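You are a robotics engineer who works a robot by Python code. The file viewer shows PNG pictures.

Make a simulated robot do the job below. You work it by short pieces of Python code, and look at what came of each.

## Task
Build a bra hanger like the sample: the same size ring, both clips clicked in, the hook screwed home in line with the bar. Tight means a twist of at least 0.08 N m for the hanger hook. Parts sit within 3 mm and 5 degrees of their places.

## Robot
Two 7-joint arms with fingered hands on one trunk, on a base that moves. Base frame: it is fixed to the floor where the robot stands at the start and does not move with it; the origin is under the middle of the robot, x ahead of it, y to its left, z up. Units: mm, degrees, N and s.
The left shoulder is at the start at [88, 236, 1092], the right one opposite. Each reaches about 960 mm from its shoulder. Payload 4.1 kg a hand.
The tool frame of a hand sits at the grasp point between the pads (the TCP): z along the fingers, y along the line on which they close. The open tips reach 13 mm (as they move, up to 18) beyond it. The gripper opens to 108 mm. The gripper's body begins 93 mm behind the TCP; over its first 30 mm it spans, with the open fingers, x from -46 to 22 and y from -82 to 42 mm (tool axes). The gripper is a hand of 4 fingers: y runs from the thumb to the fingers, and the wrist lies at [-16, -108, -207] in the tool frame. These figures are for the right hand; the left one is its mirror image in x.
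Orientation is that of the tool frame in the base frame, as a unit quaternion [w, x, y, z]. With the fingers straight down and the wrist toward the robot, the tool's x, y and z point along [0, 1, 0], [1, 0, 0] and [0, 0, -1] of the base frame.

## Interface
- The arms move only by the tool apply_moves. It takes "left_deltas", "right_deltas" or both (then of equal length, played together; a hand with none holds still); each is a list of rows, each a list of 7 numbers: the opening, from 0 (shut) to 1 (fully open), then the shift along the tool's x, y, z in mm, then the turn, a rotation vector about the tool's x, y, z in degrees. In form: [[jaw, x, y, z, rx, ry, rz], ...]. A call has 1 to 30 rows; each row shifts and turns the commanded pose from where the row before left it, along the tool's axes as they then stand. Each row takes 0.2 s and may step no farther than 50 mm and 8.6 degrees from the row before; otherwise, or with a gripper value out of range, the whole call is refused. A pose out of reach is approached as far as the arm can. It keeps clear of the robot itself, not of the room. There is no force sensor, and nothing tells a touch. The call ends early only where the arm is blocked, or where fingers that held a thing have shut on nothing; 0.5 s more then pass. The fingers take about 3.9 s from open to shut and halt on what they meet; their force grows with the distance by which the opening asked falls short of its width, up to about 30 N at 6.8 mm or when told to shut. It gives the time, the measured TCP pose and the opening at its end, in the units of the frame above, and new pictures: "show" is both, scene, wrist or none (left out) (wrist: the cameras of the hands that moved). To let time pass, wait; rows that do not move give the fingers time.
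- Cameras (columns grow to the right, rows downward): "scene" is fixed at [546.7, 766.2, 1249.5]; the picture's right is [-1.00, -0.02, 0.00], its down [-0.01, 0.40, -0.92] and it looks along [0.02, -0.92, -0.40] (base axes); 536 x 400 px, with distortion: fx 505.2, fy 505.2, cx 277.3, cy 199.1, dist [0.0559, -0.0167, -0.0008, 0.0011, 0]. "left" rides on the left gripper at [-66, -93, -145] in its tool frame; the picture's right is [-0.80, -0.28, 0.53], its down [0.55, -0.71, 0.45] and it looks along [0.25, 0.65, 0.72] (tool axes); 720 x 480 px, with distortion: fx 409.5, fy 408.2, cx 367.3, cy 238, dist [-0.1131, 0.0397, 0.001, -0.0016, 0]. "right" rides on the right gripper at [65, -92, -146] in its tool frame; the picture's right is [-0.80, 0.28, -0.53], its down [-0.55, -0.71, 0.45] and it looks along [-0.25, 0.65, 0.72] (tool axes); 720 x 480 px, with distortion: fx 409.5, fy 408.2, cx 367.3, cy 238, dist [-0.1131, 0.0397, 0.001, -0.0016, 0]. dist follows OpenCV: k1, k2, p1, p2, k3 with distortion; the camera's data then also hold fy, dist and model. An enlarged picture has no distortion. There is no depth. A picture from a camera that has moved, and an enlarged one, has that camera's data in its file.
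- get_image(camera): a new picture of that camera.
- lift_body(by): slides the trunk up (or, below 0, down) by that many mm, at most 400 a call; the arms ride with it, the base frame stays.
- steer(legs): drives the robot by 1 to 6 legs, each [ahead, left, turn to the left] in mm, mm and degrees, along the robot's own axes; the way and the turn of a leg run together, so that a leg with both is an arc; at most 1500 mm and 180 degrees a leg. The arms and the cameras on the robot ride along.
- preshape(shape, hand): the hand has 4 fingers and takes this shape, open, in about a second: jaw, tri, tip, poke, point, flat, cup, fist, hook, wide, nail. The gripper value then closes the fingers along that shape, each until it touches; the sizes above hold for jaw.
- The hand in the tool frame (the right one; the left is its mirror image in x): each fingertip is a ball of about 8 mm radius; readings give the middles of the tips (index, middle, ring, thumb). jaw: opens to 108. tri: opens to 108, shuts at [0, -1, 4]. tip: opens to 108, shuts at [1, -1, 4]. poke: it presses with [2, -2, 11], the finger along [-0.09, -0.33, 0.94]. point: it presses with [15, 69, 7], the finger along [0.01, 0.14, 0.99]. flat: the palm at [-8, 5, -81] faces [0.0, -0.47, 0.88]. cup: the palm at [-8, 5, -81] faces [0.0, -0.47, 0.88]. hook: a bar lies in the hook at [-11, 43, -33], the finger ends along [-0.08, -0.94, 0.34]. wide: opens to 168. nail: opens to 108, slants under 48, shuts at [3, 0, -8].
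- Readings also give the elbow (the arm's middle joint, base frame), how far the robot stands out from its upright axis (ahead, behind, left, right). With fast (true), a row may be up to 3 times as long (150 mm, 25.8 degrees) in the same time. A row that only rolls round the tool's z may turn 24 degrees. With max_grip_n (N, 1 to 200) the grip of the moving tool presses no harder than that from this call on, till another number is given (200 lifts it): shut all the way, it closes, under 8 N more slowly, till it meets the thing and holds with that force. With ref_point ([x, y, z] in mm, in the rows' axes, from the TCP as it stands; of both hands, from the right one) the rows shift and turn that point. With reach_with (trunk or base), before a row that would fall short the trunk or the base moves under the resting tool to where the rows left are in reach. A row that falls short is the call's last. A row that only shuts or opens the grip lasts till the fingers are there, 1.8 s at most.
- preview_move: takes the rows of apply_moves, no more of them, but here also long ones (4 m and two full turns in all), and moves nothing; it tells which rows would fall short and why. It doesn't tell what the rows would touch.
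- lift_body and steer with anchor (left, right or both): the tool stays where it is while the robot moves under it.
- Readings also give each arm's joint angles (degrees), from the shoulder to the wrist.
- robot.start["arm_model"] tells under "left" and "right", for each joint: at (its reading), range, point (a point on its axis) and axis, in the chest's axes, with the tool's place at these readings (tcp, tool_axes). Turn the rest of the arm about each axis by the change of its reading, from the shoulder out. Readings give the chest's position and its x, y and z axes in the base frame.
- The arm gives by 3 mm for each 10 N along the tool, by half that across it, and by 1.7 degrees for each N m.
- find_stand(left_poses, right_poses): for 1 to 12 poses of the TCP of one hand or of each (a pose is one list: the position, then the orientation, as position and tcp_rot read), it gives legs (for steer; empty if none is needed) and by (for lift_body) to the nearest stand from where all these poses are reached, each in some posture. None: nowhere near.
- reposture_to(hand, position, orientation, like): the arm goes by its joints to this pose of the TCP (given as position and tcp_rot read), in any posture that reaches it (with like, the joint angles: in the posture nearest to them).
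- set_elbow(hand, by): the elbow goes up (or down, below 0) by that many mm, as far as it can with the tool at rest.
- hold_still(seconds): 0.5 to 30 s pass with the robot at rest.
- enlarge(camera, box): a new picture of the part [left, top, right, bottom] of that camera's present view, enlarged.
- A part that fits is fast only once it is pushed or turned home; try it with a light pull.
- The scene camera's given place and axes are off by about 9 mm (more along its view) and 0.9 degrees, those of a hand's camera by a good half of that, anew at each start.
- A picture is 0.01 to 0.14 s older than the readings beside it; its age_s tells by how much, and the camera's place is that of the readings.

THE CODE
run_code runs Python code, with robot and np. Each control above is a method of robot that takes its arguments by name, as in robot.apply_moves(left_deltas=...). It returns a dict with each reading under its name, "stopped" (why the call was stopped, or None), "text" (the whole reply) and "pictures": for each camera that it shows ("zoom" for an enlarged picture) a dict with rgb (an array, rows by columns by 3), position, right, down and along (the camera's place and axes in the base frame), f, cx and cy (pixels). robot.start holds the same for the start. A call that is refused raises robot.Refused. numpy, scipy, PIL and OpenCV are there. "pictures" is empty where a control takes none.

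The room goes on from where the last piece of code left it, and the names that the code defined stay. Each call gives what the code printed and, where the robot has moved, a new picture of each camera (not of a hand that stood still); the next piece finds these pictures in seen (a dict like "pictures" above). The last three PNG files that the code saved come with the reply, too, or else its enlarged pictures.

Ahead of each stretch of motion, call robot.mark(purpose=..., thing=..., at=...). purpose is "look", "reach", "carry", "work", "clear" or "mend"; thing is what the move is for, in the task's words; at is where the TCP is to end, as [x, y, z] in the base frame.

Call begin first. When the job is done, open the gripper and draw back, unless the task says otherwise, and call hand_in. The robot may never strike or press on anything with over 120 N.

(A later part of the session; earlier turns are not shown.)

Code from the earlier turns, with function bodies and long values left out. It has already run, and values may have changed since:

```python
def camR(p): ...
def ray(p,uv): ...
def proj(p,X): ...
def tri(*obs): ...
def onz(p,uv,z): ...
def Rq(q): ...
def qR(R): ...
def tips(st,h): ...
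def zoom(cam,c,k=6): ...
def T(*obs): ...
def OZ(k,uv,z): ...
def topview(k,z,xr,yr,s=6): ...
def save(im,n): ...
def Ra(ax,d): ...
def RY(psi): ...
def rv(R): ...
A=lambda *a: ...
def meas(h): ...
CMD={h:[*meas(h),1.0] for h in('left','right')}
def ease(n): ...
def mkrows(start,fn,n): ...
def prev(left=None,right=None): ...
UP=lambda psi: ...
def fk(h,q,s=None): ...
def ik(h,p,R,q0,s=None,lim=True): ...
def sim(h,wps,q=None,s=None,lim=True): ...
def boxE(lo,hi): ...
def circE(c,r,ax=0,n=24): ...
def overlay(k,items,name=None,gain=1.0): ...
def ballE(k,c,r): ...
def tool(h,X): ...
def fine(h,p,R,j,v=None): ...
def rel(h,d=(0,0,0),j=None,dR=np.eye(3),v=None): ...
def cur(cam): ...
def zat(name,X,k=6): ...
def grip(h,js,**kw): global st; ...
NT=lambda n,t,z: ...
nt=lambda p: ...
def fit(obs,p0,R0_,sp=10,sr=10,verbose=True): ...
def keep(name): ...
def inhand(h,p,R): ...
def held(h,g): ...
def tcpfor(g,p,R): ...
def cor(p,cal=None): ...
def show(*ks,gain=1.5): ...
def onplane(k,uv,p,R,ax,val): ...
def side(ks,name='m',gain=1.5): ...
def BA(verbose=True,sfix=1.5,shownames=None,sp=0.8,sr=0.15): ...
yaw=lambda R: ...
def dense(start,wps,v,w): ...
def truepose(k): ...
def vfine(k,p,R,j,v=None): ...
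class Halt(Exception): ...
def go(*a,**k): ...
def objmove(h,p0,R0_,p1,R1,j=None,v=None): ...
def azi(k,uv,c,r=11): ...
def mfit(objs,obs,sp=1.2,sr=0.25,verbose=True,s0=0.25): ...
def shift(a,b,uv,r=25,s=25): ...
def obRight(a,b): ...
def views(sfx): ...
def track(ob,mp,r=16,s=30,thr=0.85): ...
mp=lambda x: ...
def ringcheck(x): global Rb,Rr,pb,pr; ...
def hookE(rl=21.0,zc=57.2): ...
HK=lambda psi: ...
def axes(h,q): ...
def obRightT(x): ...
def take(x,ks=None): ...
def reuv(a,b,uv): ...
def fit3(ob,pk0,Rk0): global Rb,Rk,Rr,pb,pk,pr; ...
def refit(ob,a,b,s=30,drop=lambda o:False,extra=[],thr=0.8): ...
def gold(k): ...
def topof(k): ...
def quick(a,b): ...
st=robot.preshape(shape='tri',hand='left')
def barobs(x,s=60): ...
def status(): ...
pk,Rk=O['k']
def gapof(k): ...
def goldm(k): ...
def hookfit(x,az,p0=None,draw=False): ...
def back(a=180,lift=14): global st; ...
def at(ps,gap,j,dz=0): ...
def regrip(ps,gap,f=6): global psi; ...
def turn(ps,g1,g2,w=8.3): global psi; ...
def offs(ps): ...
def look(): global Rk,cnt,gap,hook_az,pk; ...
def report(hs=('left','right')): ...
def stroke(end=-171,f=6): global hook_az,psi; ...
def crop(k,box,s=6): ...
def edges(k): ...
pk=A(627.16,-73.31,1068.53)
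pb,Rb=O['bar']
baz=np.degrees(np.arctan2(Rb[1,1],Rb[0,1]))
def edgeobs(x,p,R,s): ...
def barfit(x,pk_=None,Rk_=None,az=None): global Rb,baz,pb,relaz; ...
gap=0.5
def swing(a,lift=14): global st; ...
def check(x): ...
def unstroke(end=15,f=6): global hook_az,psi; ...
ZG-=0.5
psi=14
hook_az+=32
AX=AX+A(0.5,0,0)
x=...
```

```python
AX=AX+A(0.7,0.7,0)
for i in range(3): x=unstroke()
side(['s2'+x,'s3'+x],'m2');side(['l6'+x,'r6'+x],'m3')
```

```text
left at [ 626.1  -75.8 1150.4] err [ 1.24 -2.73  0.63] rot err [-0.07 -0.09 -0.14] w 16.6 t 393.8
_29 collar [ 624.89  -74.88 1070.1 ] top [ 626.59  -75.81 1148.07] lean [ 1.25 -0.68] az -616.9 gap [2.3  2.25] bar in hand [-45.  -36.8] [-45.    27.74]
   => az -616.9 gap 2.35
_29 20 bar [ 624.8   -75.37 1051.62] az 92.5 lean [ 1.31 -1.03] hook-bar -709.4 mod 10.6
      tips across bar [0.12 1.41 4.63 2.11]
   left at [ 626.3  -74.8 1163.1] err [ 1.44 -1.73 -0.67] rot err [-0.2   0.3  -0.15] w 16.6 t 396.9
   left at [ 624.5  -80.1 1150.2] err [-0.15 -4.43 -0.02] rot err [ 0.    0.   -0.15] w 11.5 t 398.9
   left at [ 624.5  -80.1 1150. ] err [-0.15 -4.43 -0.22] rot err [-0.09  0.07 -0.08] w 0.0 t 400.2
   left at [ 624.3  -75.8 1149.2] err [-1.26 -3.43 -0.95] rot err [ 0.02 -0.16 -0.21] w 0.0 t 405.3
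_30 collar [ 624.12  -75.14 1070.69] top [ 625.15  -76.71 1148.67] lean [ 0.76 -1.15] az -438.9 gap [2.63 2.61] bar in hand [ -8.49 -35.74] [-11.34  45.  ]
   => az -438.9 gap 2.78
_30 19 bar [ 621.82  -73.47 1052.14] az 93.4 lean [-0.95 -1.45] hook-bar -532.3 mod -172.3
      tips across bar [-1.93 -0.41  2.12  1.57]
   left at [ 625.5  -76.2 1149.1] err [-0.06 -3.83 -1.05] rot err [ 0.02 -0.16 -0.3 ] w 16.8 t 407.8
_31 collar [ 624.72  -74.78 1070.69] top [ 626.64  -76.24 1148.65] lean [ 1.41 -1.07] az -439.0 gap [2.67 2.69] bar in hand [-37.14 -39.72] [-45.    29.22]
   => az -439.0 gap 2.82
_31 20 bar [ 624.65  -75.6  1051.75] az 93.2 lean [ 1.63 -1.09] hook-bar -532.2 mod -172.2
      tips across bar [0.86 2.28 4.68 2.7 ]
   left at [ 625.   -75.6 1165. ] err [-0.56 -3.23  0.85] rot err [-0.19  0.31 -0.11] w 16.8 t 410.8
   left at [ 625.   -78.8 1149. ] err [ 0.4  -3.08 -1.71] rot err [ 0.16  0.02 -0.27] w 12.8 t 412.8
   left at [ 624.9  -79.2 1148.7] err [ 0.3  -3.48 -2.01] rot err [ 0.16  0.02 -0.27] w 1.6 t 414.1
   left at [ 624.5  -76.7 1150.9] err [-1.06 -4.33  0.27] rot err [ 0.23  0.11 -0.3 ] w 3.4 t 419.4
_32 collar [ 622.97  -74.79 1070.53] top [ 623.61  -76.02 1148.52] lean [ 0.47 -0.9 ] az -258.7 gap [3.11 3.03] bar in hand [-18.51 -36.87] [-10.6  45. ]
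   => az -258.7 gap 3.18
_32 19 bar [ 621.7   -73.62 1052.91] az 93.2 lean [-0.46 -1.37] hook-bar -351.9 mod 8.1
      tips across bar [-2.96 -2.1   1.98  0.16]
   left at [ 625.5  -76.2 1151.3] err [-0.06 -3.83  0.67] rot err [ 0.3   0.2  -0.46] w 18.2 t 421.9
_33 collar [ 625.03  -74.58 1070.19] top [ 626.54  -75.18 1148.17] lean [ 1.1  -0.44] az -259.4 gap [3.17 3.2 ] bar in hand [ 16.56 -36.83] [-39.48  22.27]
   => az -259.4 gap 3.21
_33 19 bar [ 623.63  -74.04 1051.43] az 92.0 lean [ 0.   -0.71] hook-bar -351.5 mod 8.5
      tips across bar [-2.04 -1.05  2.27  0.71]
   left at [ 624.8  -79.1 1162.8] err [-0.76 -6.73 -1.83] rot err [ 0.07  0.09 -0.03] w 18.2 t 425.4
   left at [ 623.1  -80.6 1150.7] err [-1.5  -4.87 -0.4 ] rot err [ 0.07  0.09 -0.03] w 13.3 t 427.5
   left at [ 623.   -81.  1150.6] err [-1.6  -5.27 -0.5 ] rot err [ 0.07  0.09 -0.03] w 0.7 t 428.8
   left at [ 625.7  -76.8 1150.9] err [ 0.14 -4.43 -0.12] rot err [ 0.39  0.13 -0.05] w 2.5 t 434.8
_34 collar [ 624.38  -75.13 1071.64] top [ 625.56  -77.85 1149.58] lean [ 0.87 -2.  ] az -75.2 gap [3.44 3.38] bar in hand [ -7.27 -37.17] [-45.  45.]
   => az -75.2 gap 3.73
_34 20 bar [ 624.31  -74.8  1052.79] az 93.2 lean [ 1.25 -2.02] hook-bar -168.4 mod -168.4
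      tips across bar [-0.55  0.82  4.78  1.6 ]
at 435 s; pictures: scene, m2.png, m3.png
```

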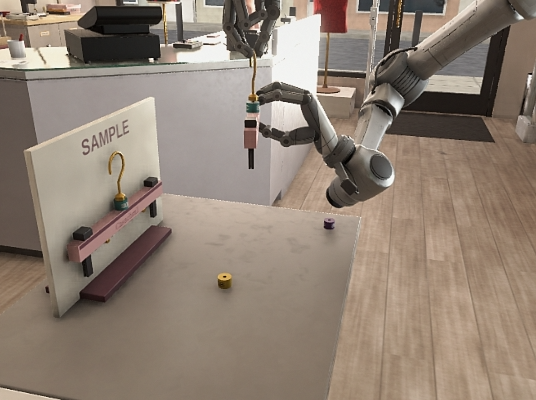

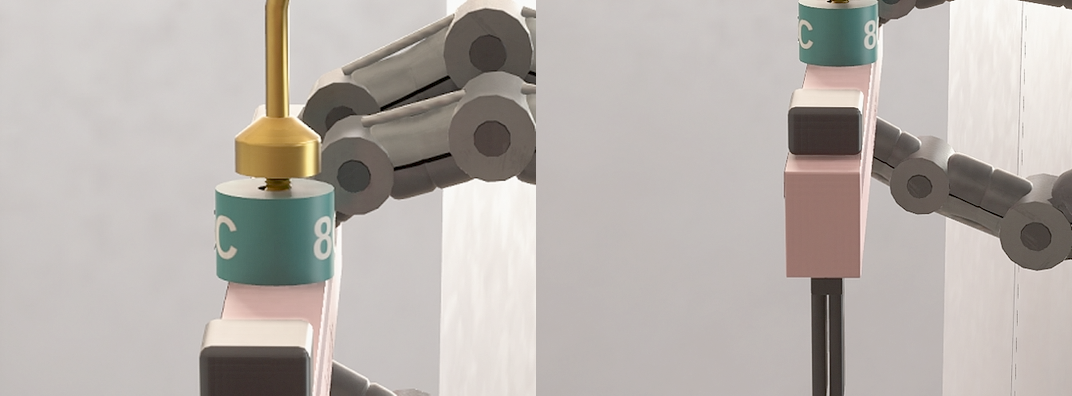

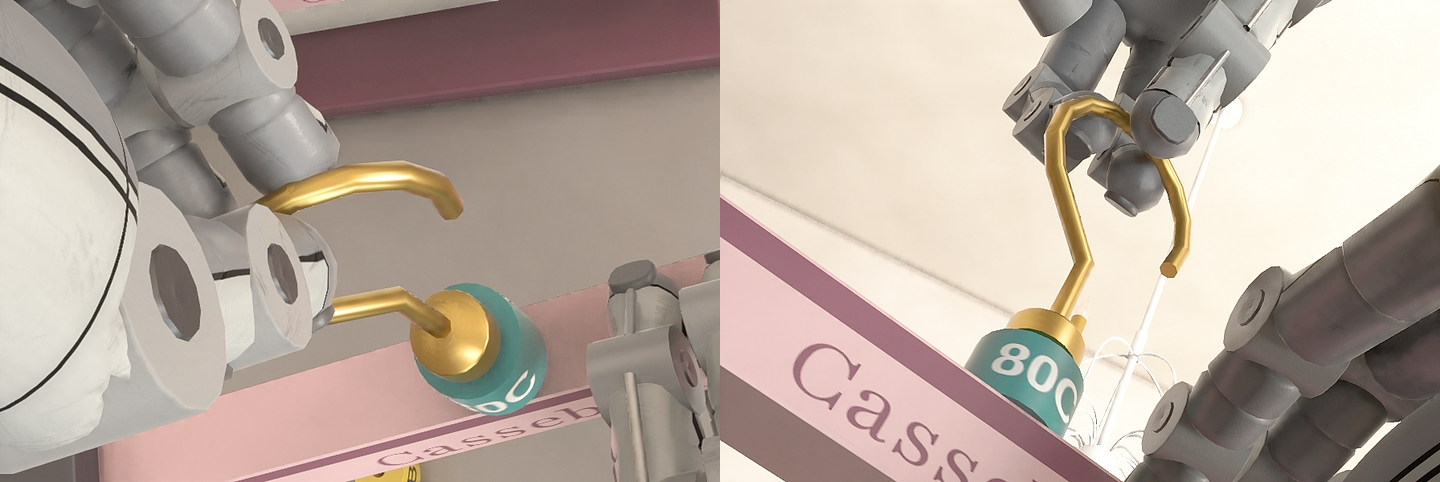

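```python
AX=AX+A(0.6,1.8,0)
grip('left',[0.17]);check(look())
ps=(hook_az-90+179)%180-179;assert -179<ps<-120
swing(ps-psi);regrip(ps,gap-0.6,6)
go(left=[at(-110,3.4,0),at(-55,3.8,0),at(2,7.0,0)],w=8.3);hook_az+=2-ps;psi=2
x=look();barfit(x)
side(['s2'+x,'s3'+x],'m2');side(['l6'+x,'r6'+x],'m3');side(['s5'+x,'s6'+x],'m1')
```

```text
left at [ 625.6  -76.9 1150.9] err [ 0.04 -4.53 -0.12] rot err [ 0.32  0.04 -0.05] w 18.4 t 436.5
_35 collar [ 624.56  -74.3  1070.82] top [ 626.61  -75.57 1148.78] lean [ 1.51 -0.93] az -75.9 gap [3.59 3.66] bar in hand [ 36.51 -40.2 ] [-43.68  24.94]
   => az -75.9 gap 3.75
_35 20 bar [ 625.12  -74.68 1051.57] az 92.6 lean [ 1.21 -0.72] hook-bar -168.6 mod -168.6
      tips across bar [1.18 1.19 4.97 2.06]
   left at [ 626.6  -77.4 1165.8] err [ 1.04 -5.03  0.78] rot err [-0.09  0.07 -0.1 ] w 18.6 t 439.5
   left at [ 625.5  -77.4 1149.8] err [ 0.23 -3.55 -1.22] rot err [ 0.16  0.02 -0.1 ] w 14.1 t 441.5
   left at [ 625.3  -77.8 1149.9] err [ 0.03 -3.95 -1.12] rot err [ 0.16  0.02 -0.1 ] w 1.1 t 443.0
   left at [ 627.8  -74.6 1153.7] err [ 1.49 -3.88 -0.7 ] rot err [-0.09  0.24 -0.38] w 2.3 t 448.7
_36 collar [ 623.64  -75.32 1074.01] top [ 625.88  -74.79 1151.98] lean [1.65 0.39] az 92.1 gap [6.8  6.84] bar in hand [ 45.   -39.84] [-45.    27.48]
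   => az 92.1 gap 6.69
_36 20 bar [ 625.33  -75.41 1051.53] az 93.0 lean [ 0.99 -0.7 ] hook-bar -0.9 mod -0.9
at 449 s; pictures: scene, left, m2.png, m3.png, m1.png
```

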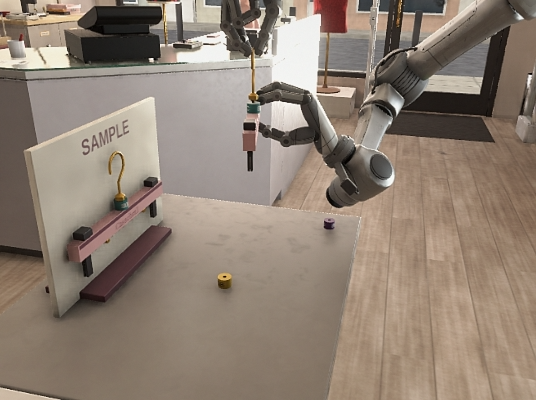

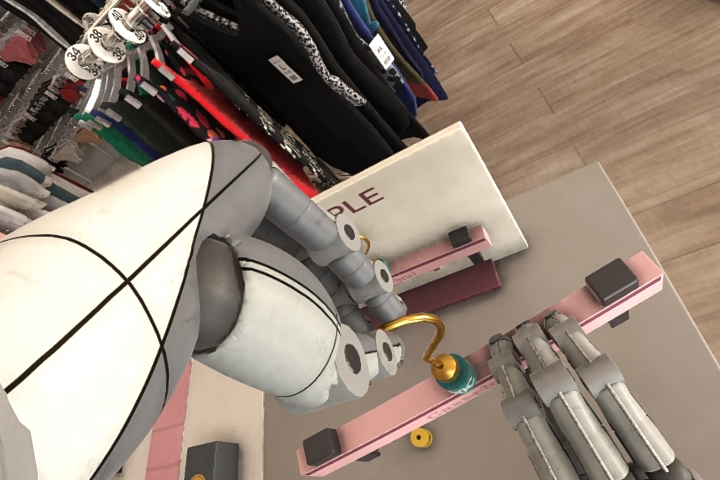

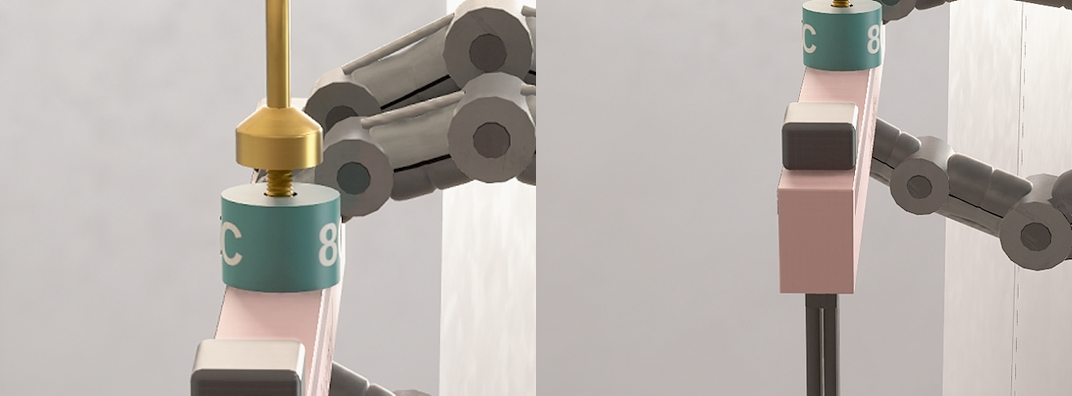

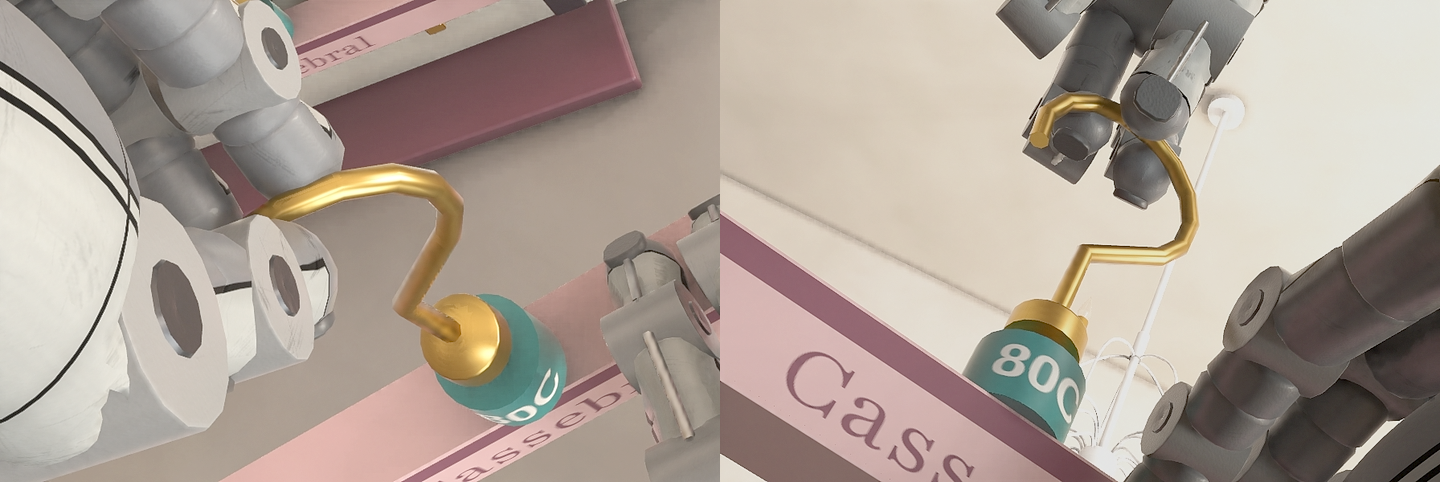

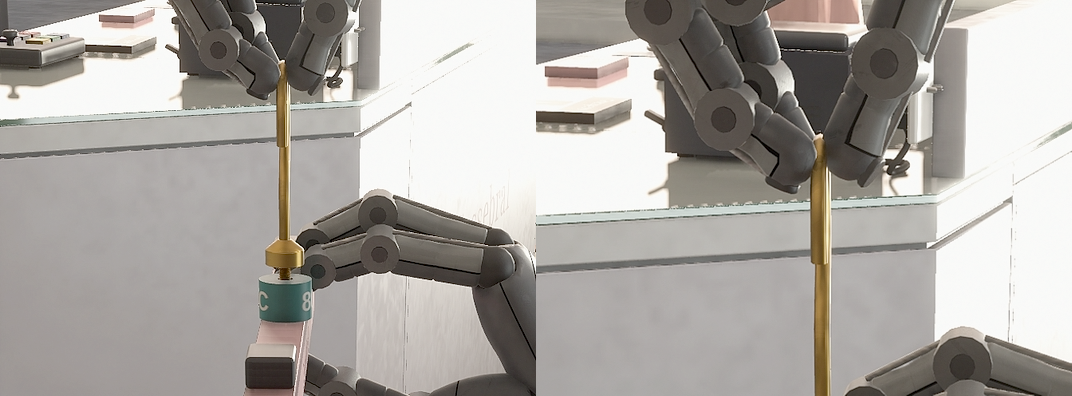

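```python
robot.mark(purpose="work",thing="hook",at=[627,-75,1151])
go(left=[at(2.6,3.4,0)],n=4);psi=2.6
x=look();barfit(x)
side(['s2'+x,'s2r'],'m2');side(['l6'+x,'r6'+x],'m3');side(['s3'+x,'s6'+x],'m1')
```

```text
left at [ 625.9  -76.1 1150.3] err [-0.4  -5.39 -0.5 ] rot err [-0.08  0.08 -0.01] w 0.6 t 450.0
_37 collar [ 623.73  -73.75 1070.48] top [ 623.69  -75.94 1148.45] lean [-0.03 -1.61] az 92.4 gap [5.17 5.26] bar in hand [-15.22 -35.8 ] [-10.2  45. ]
   => az 92.4 gap 5.46
_37 20 bar [ 623.91  -73.99 1050.19] az 93.6 lean [0.54 0.56] hook-bar -1.2 mod -1.2
at 450 s; pictures: scene, left, m2.png, m3.png, m1.png
```

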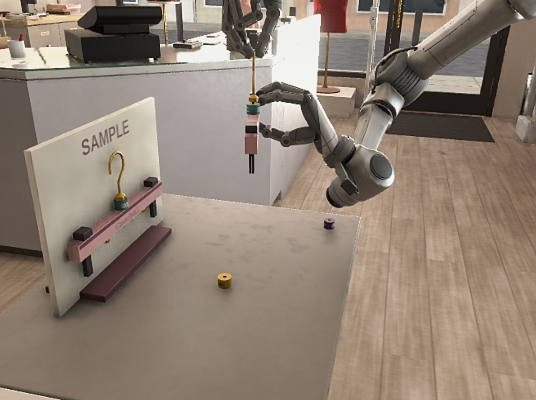

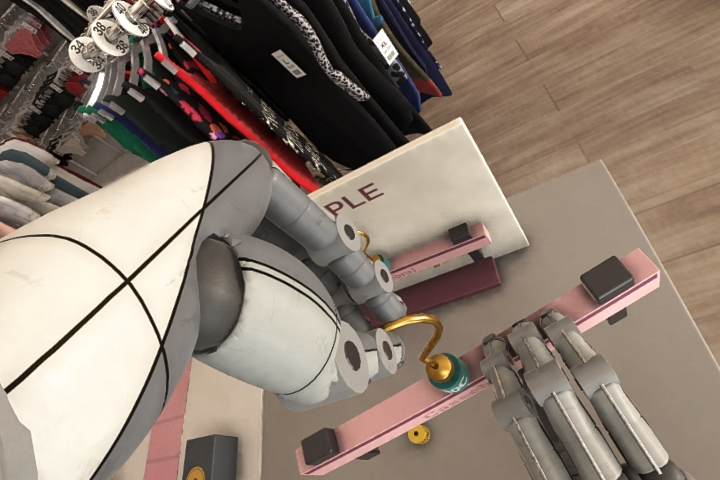

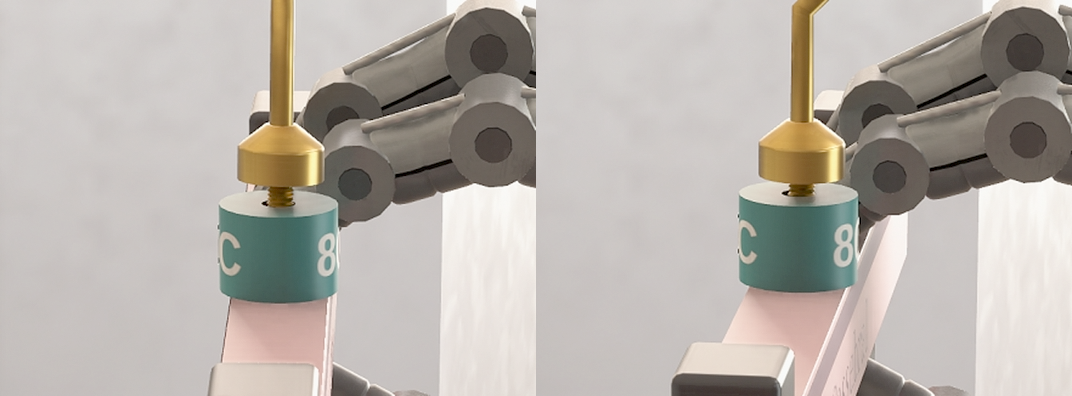

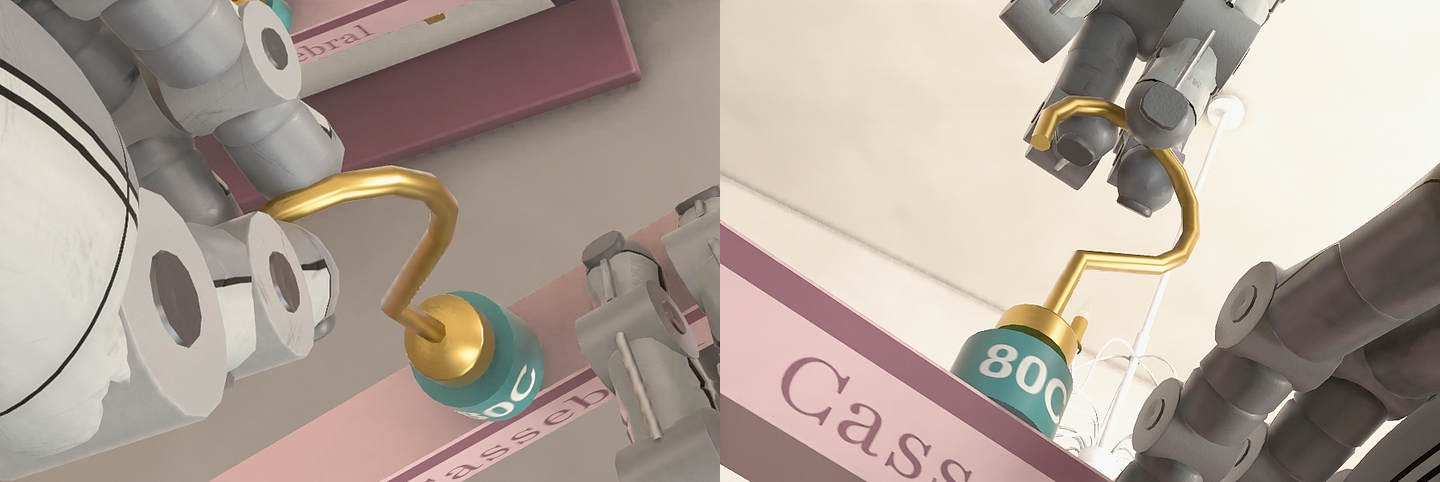

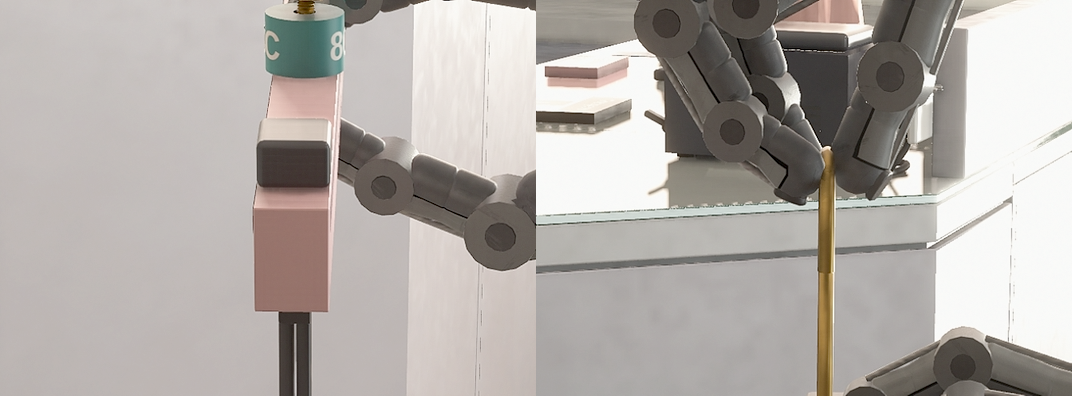

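```python
go(left=[rel('left',(2.3,2.3,-0.5),dR=Ra('z',0.5))],n=3);psi+=0.5
x=look();barfit(x)
side(['s2'+x,'s2r'],'m2');side(['l6'+x,'r6'+x],'m3');side(['s3'+x,'s6'+x],'m1')
```

```text
left at [ 627.2  -73.3 1150.2] err [-1.4  -4.89 -0.1 ] rot err [ 0.16  0.17 -0.02] w 0.8 t 451.1
_38 collar [ 623.96  -74.28 1070.28] top [ 626.37  -74.21 1148.25] lean [1.77 0.06] az 92.5 gap [4.49 4.55] bar in hand [-12.48 -36.03] [-45.    10.77]
   => az 92.5 gap 4.45
_38 20 bar [ 624.77  -74.5  1050.36] az 93.3 lean [0.94 0.28] hook-bar -0.8 mod -0.8
at 451 s; pictures: scene, m2.png, m3.png, m1.png
```

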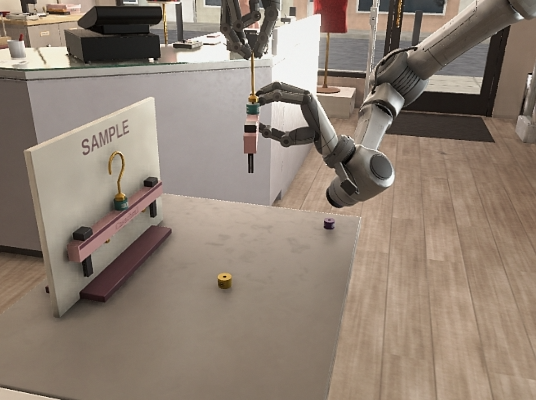

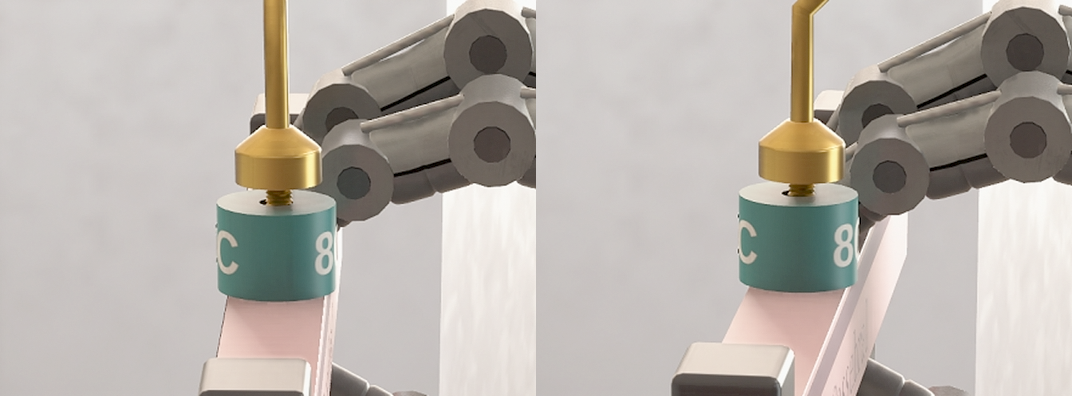

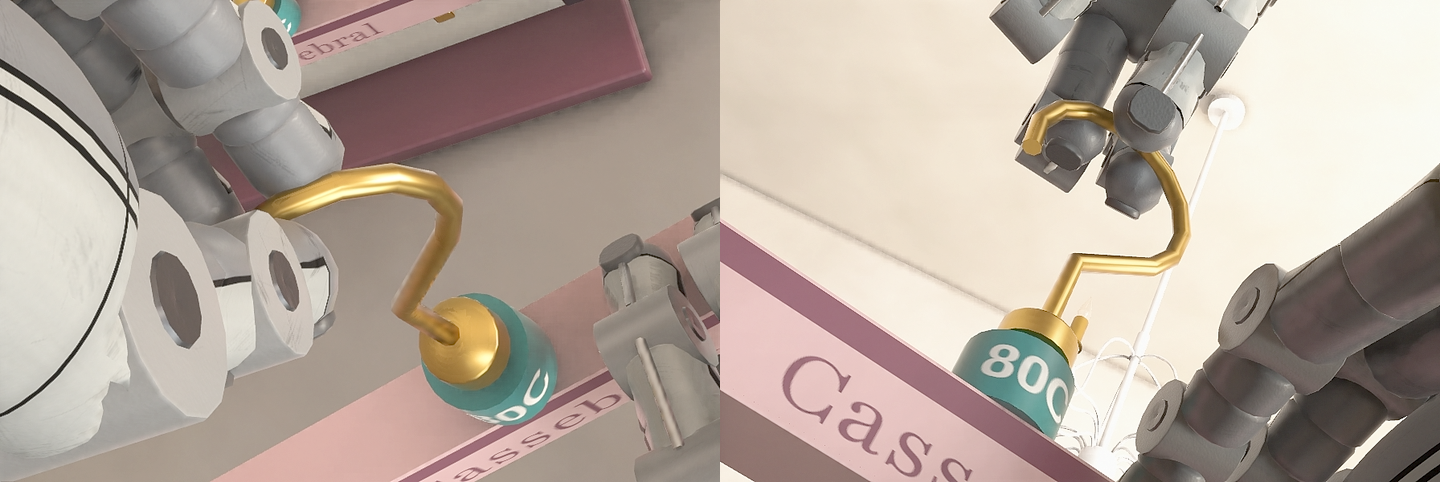

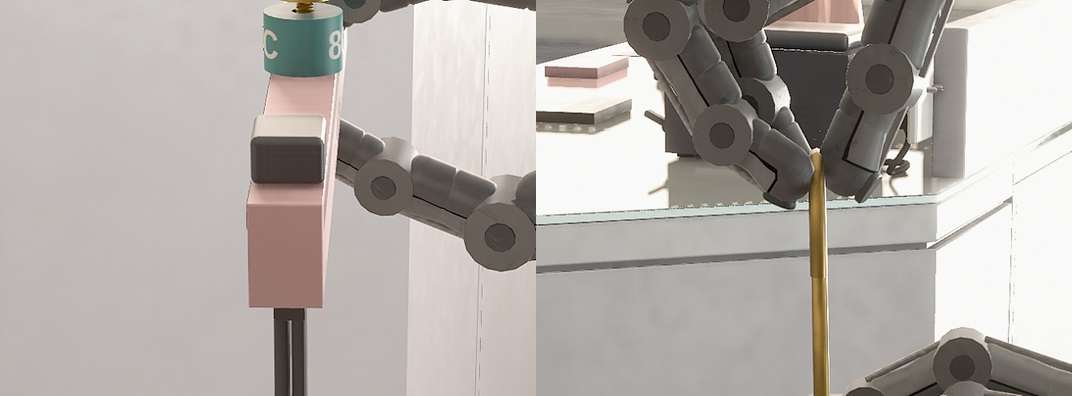

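```python
go(left=[rel('left',(0,0,-1.3))],n=2)
x=look();barfit(x)
side(['s2'+x,'s2r'],'m2');side(['l6'+x,'r6'+x],'m3');side(['s3'+x,'s6'+x],'m1')
```

```text
left at [ 626.5  -72.  1149.7] err [-2.1  -3.59  0.7 ] rot err [ 0.16  0.17 -0.02] w 1.9 t 452.0
_39 collar [ 623.7   -74.29 1069.97] top [ 625.89  -73.61 1147.94] lean [1.61 0.5 ] az 92.6 gap [4.36 4.42] bar in hand [-21.12 -38.6 ] [-45.     9.38]
   => az 92.7 gap 4.24
_39 20 bar [ 624.54  -74.29 1050.16] az 93.3 lean [0.9  0.38] hook-bar -0.6 mod -0.6
at 452 s; pictures: scene, m2.png, m3.png, m1.png
```

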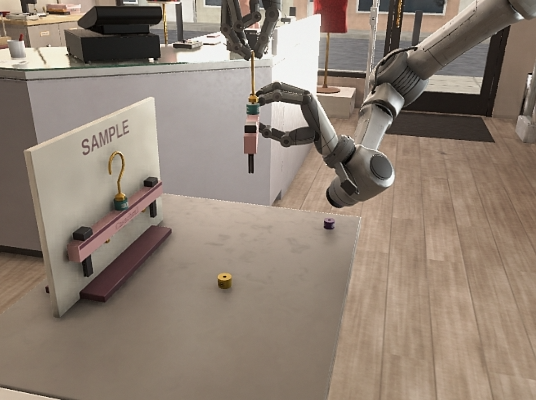

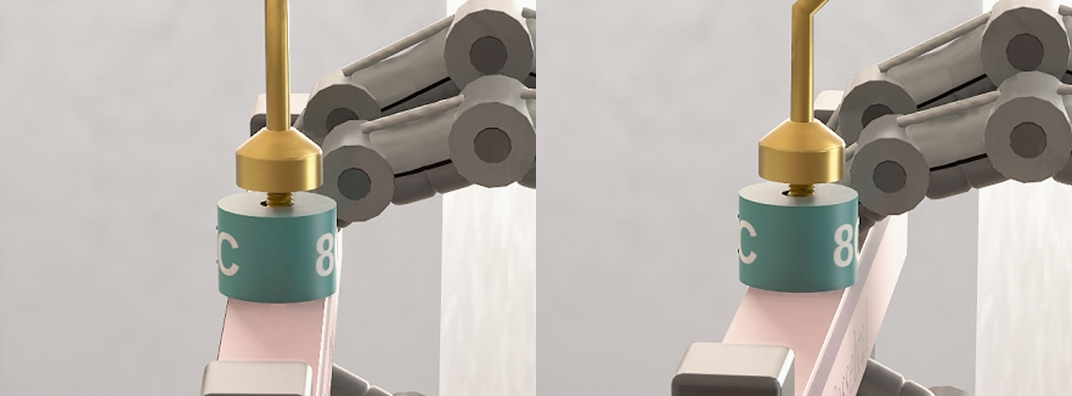

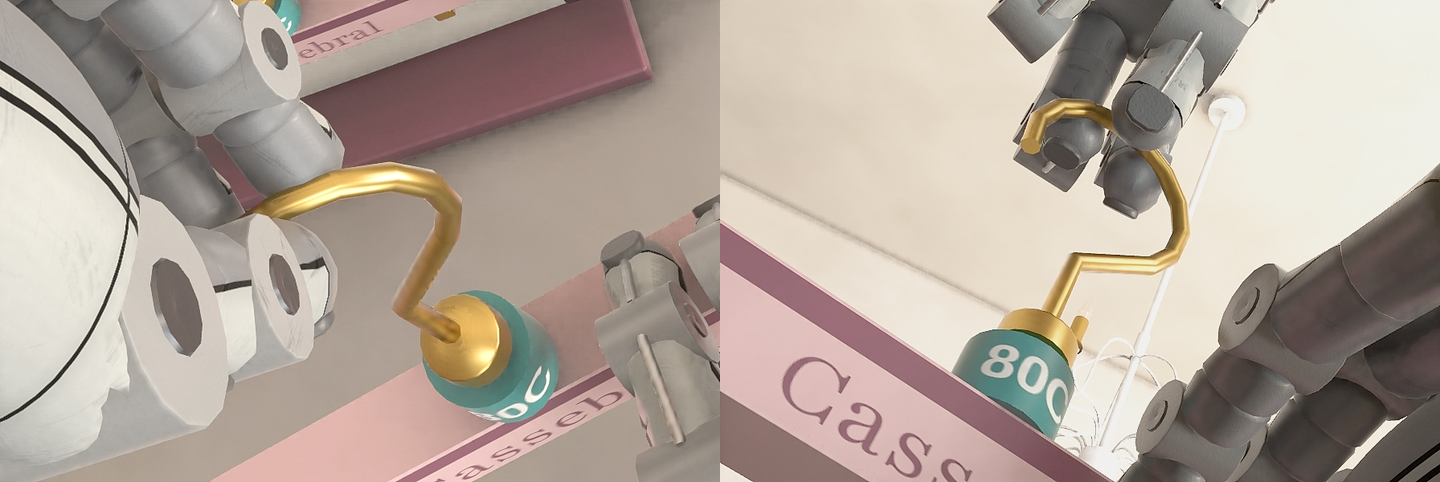

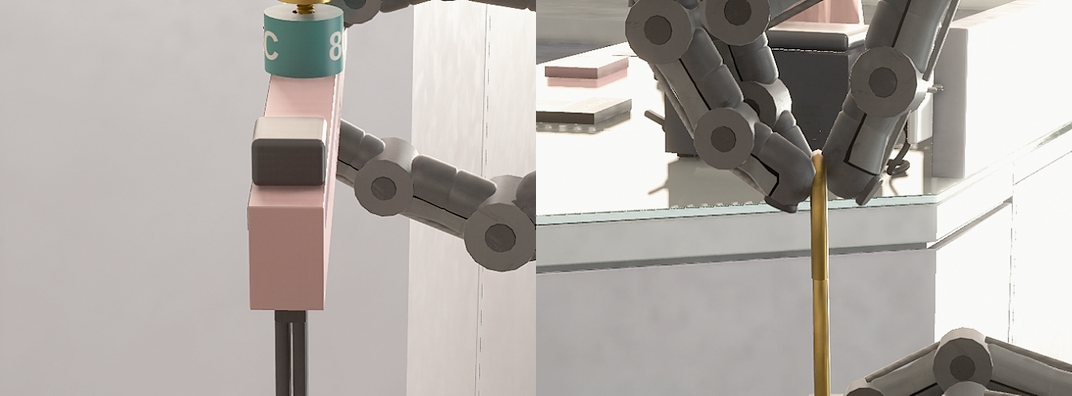

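```python
grip('left',[0.115])
x=look();barfit(x)
side(['s2'+x,'s2r'],'m2');side(['l6'+x,'r6'+x],'m3');side(['s3'+x,'s6'+x],'m1')
```

```text
left at [ 626.   -73.  1148.8] err [-2.6  -4.59 -0.2 ] rot err [ 0.16  0.17 -0.02] w 13.6 t 453.5
_40 collar [ 624.22  -74.14 1070.67] top [ 626.07  -74.1  1148.65] lean [1.36 0.03] az 92.6 gap [3.89 3.95] bar in hand [ 21.67 -36.2 ] [-45.    21.28]
   => az 92.6 gap 3.85
_40 20 bar [ 624.92  -74.83 1051.19] az 93.1 lean [ 0.98 -0.36] hook-bar -0.4 mod -0.4
at 453 s; pictures: scene, left, m2.png, m3.png, m1.png
```

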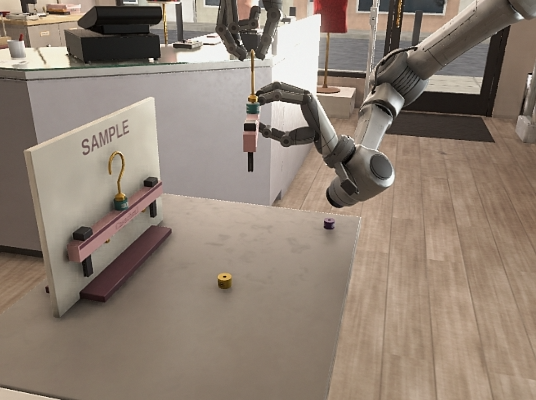

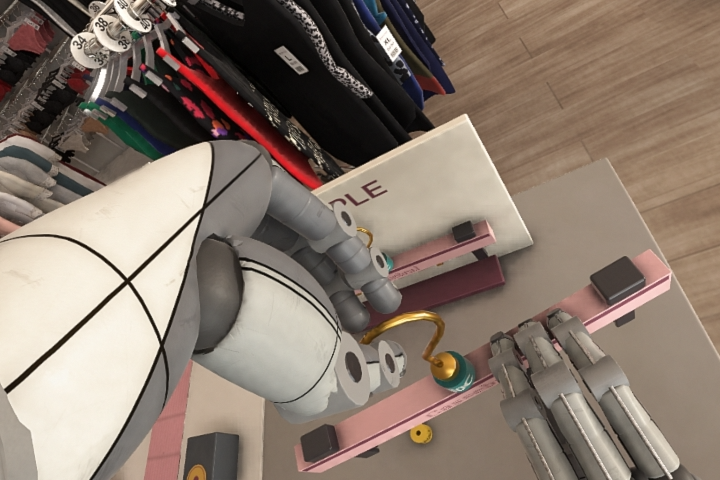

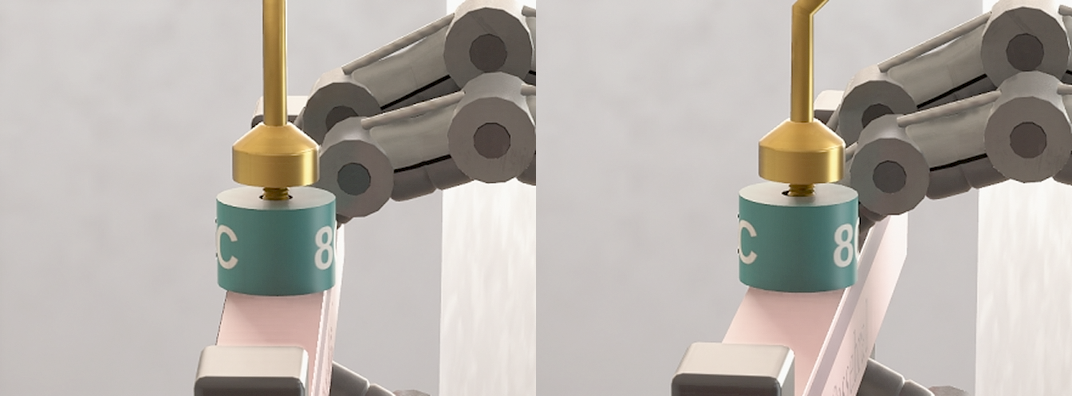

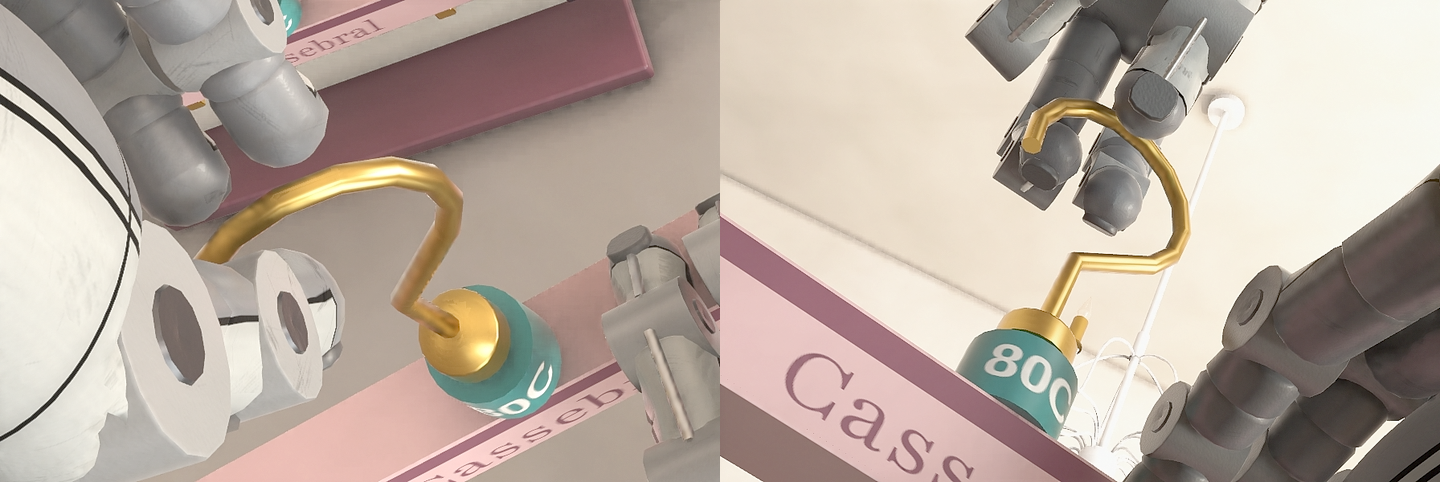

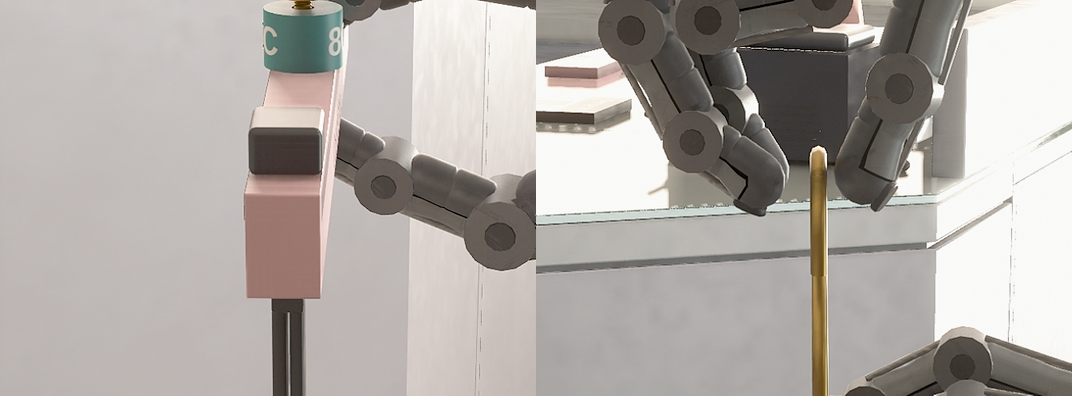

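```python
def stroke(end=-165,f=6):
    global psi,hook_az
    grip('left',[0.17]);check(look())
    ps=(hook_az-90+60)%180-60
    assert -60<ps<35,ps
    swing(ps-psi);regrip(ps,gap,f)
    turn(end,gap,gap-0.9*(ps-end)/360);hook_az-=ps-end-1
    x=look();check(x);return x
go(left=[rel('left',(-0.3,-0.8,1.0))],n=1);grip('left',[0.0],max_grip_n=6)
x=look();barfit(x);assert abs(relaz)<2.5
turn(-165,3.2,2.8);hook_az-=167
x=look();check(x)
x=stroke()
side(['s2'+x,'s3'+x],'m2');side(['l6'+x,'r6'+x],'m3')
```

```text
left at [ 628.4  -73.3 1148.9] err [ 0.1  -4.09 -1.1 ] rot err [ 0.16  0.17 -0.02] w 13.6 t 454.2
   left at [ 628.5  -73.2 1149. ] err [ 0.2  -3.99 -1.  ] rot err [ 0.16  0.17 -0.02] w 0.5 t 455.3
_41 collar [ 623.72  -74.3  1071.92] top [ 626.82  -73.74 1149.86] lean [2.28 0.41] az 92.4 gap [4.77 4.85] bar in hand [ 20.47 -39.16] [-45.    17.81]
   => az 92.4 gap 4.67
_41 20 bar [ 624.84  -74.82 1051.09] az 93.4 lean [ 1.   -0.17] hook-bar -1.0 mod -1.0
   left at [ 625.   -78.4 1150.1] err [-0.29 -4.58 -0.57] rot err [ 0.12  0.34 -0.14] w 0.0 t 461.1
_42 collar [ 625.87  -73.69 1073.21] top [ 626.36  -74.56 1151.2 ] lean [ 0.36 -0.64] az -72.4 gap [6.34 6.41] bar in hand [ -6.82 -36.86] [-41.44  20.02]
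   => az -72.4 gap 6.44
_42 20 bar [ 625.4   -74.63 1051.32] az 92.5 lean [ 1.06 -0.39] hook-bar -164.9 mod -164.9
      tips across bar [0.17 2.1  6.34 3.06]
   left at [ 624.4  -79.5 1149.9] err [-0.89 -5.68 -0.77] rot err [ 0.18 -0.14 -0.05] w 16.8 t 463.6
_43 collar [ 624.31  -74.04 1070.84] top [ 626.04  -74.81 1148.82] lean [ 1.27 -0.56] az -73.0 gap [3.96 3.98] bar in hand [ -5.94 -39.53] [-43.85  20.07]
   => az -73.0 gap 4.02
_43 20 bar [ 624.95  -74.57 1051.22] az 92.7 lean [ 0.92 -0.39] hook-bar -165.7 mod -165.7
      tips across bar [-0.12  1.82  6.08  2.9 ]
   left at [ 623.5  -78.7 1163.8] err [-1.79 -4.88 -0.87] rot err [-0.25  0.04 -0.17] w 16.8 t 466.6
   left at [ 625.1  -75.3 1150.4] err [-1.06 -4.73 -1.02] rot err [-0.02  0.16 -0.17] w 12.6 t 468.6
   left at [ 625.   -75.5 1150.4] err [-1.16 -4.93 -1.02] rot err [ 0.07  0.09 -0.17] w 1.7 t 469.9
   left at [ 624.4  -79.  1149.8] err [-0.89 -5.18 -1.63] rot err [0.23 0.11 0.11] w 2.1 t 475.1
_44 collar [ 624.95  -75.09 1070.94] top [ 626.1   -76.39 1148.92] lean [ 0.85 -0.96] az -252.3 gap [3.4  3.32] bar in hand [ 25.41 -39.83] [-34.98  33.55]
   => az -252.3 gap 3.48
_44 19 bar [ 623.56  -74.04 1051.88] az 91.6 lean [-0.98 -1.31] hook-bar -343.9 mod 16.1
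      tips across bar [-0.91 -0.55  2.43  1.94]
at 475 s; pictures: scene, left, m2.png, m3.png
```

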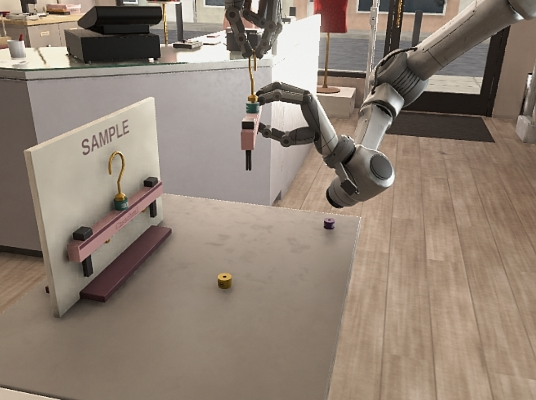

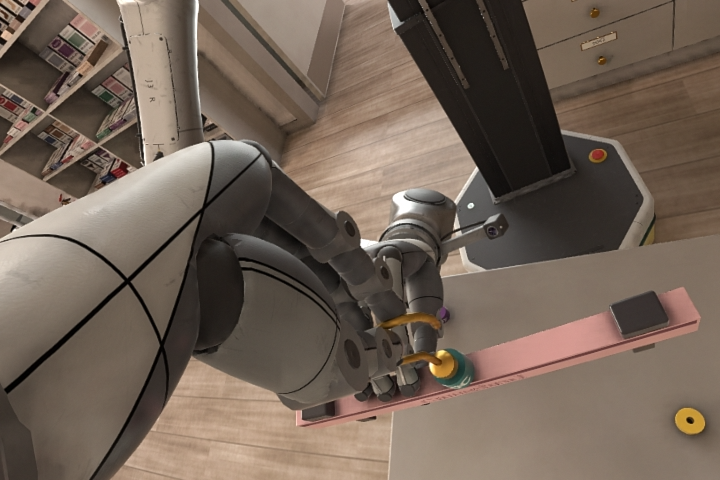

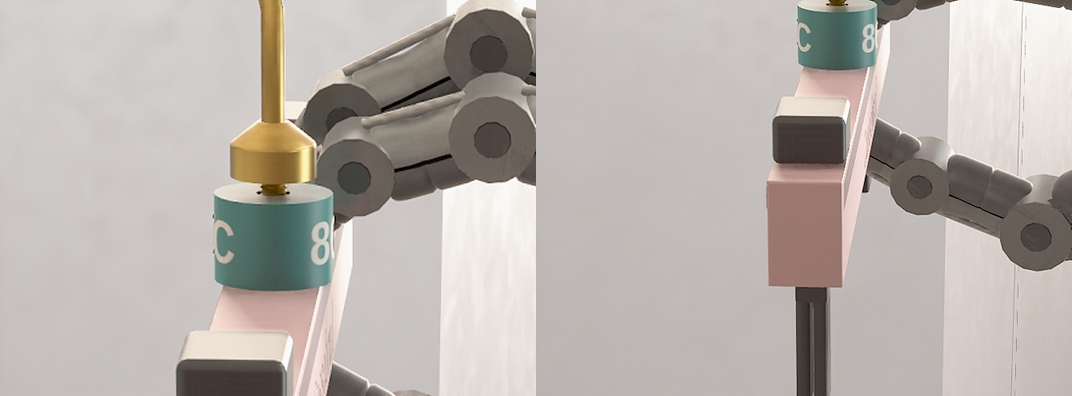

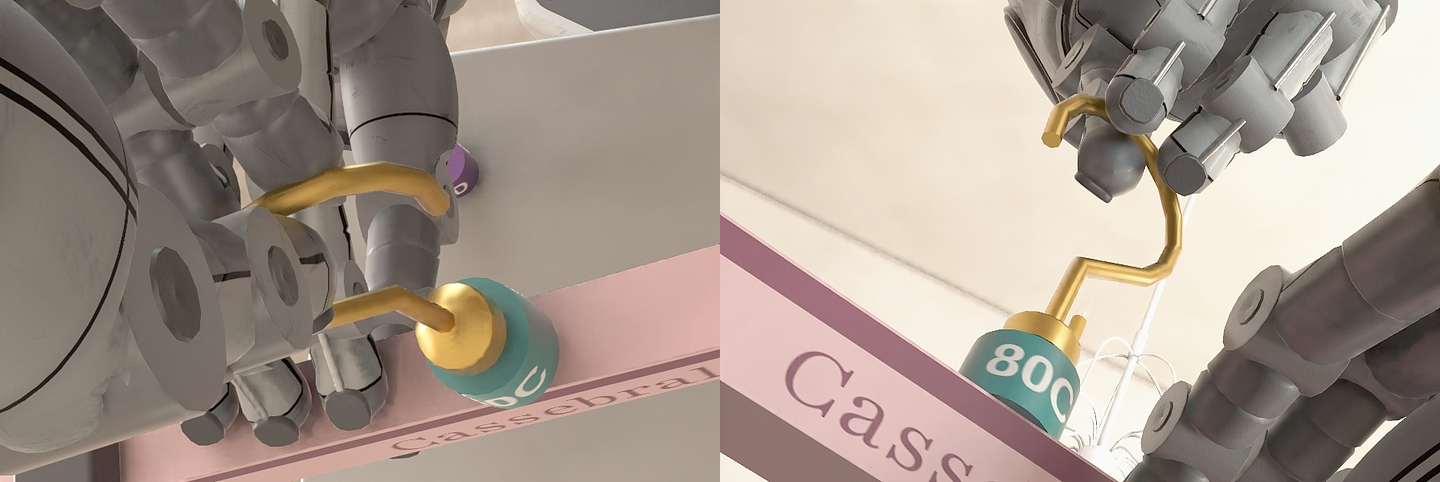

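```python
robot.mark(purpose="mend",thing="hook",at=[627,-74,1152])
AX=AX+A(0.5,0.8,0)
go(left=[at(-75,3.7,0),at(5,4.1,0),at(27,5.5,0)],w=8.3);hook_az+=27-psi;psi=27
x=look();check(x)
grip('left',[0.17]);check(look())
ps=(hook_az-90+179)%180-179;assert -179<ps<-120
swing(ps-psi);regrip(ps,4.3,6)
go(left=[at(-75,5.0,0),[at(2.6,6.0,0)[0]+A(0.8,0,0),RY(2.6),0]],w=8.3);hook_az+=2.6-ps;psi=2.6
x=look();barfit(x)
side(['s2'+x,'s3'+x],'m2');side(['l6'+x,'r6'+x],'m3');side(['s5'+x,'s6'+x],'m1')
```

```text
left at [ 625.2  -74.7 1152.1] err [-1.46 -4.93 -0.8 ] rot err [-0.1   0.06  0.17] w 2.2 t 480.6
_45 collar [ 623.62  -74.62 1073.03] top [ 624.34  -74.   1151.03] lean [0.54 0.46] az -61.3 gap [6.13 6.25] bar in hand [ 19.94 -35.24] [-45.    19.03]
   => az -61.3 gap 6.05
_45 19 bar [ 622.34  -73.19 1051.49] az 92.3 lean [ 0.04 -0.4 ] hook-bar -153.6 mod -153.6
      tips across bar [-1.69 -0.97  2.19  0.73]
   left at [ 625.4  -74.7 1152.1] err [-1.26 -4.93 -0.8 ] rot err [0.   0.   0.07] w 19.5 t 482.3
_46 collar [ 624.92  -74.74 1070.92] top [ 626.03  -74.64 1148.91] lean [0.81 0.08] az -60.7 gap [3.94 3.91] bar in hand [ 11.24 -37.37] [-45.    18.27]
   => az -60.7 gap 3.85
_46 19 bar [ 622.72  -73.6  1051.57] az 92.4 lean [-0.06 -0.23] hook-bar -153.1 mod -153.1
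      tips across bar [-1.42 -0.69  2.47  1.06]
   left at [ 625.6  -75.2 1166.8] err [-1.06 -5.43 -0.1 ] rot err [0.06 0.1  0.19] w 19.6 t 485.8
   left at [ 625.2  -78.2 1151.6] err [-0.89 -5.53 -0.49] rot err [0.16 0.04 0.19] w 13.5 t 487.8
   left at [ 625.   -77.8 1151.5] err [-1.09 -5.13 -0.59] rot err [0.21 0.14 0.19] w 0.3 t 489.1
   left at [ 626.2  -74.6 1152.5] err [-1.4  -4.69 -0.9 ] rot err [ 0.08 -0.08  0.15] w 1.0 t 493.6
_47 collar [ 623.09  -75.08 1074.1 ] top [ 625.61  -75.   1152.06] lean [1.85 0.06] az 89.0 gap [7.05 7.09] bar in hand [  8.63 -38.64] [-45.    20.82]
   => az 89.0 gap 7.00
_47 20 bar [ 624.23  -75.23 1051.62] az 92.5 lean [ 1.11 -0.67] hook-bar -3.5 mod -3.5
at 494 s; pictures: scene, left, m2.png, m3.png, m1.png
```

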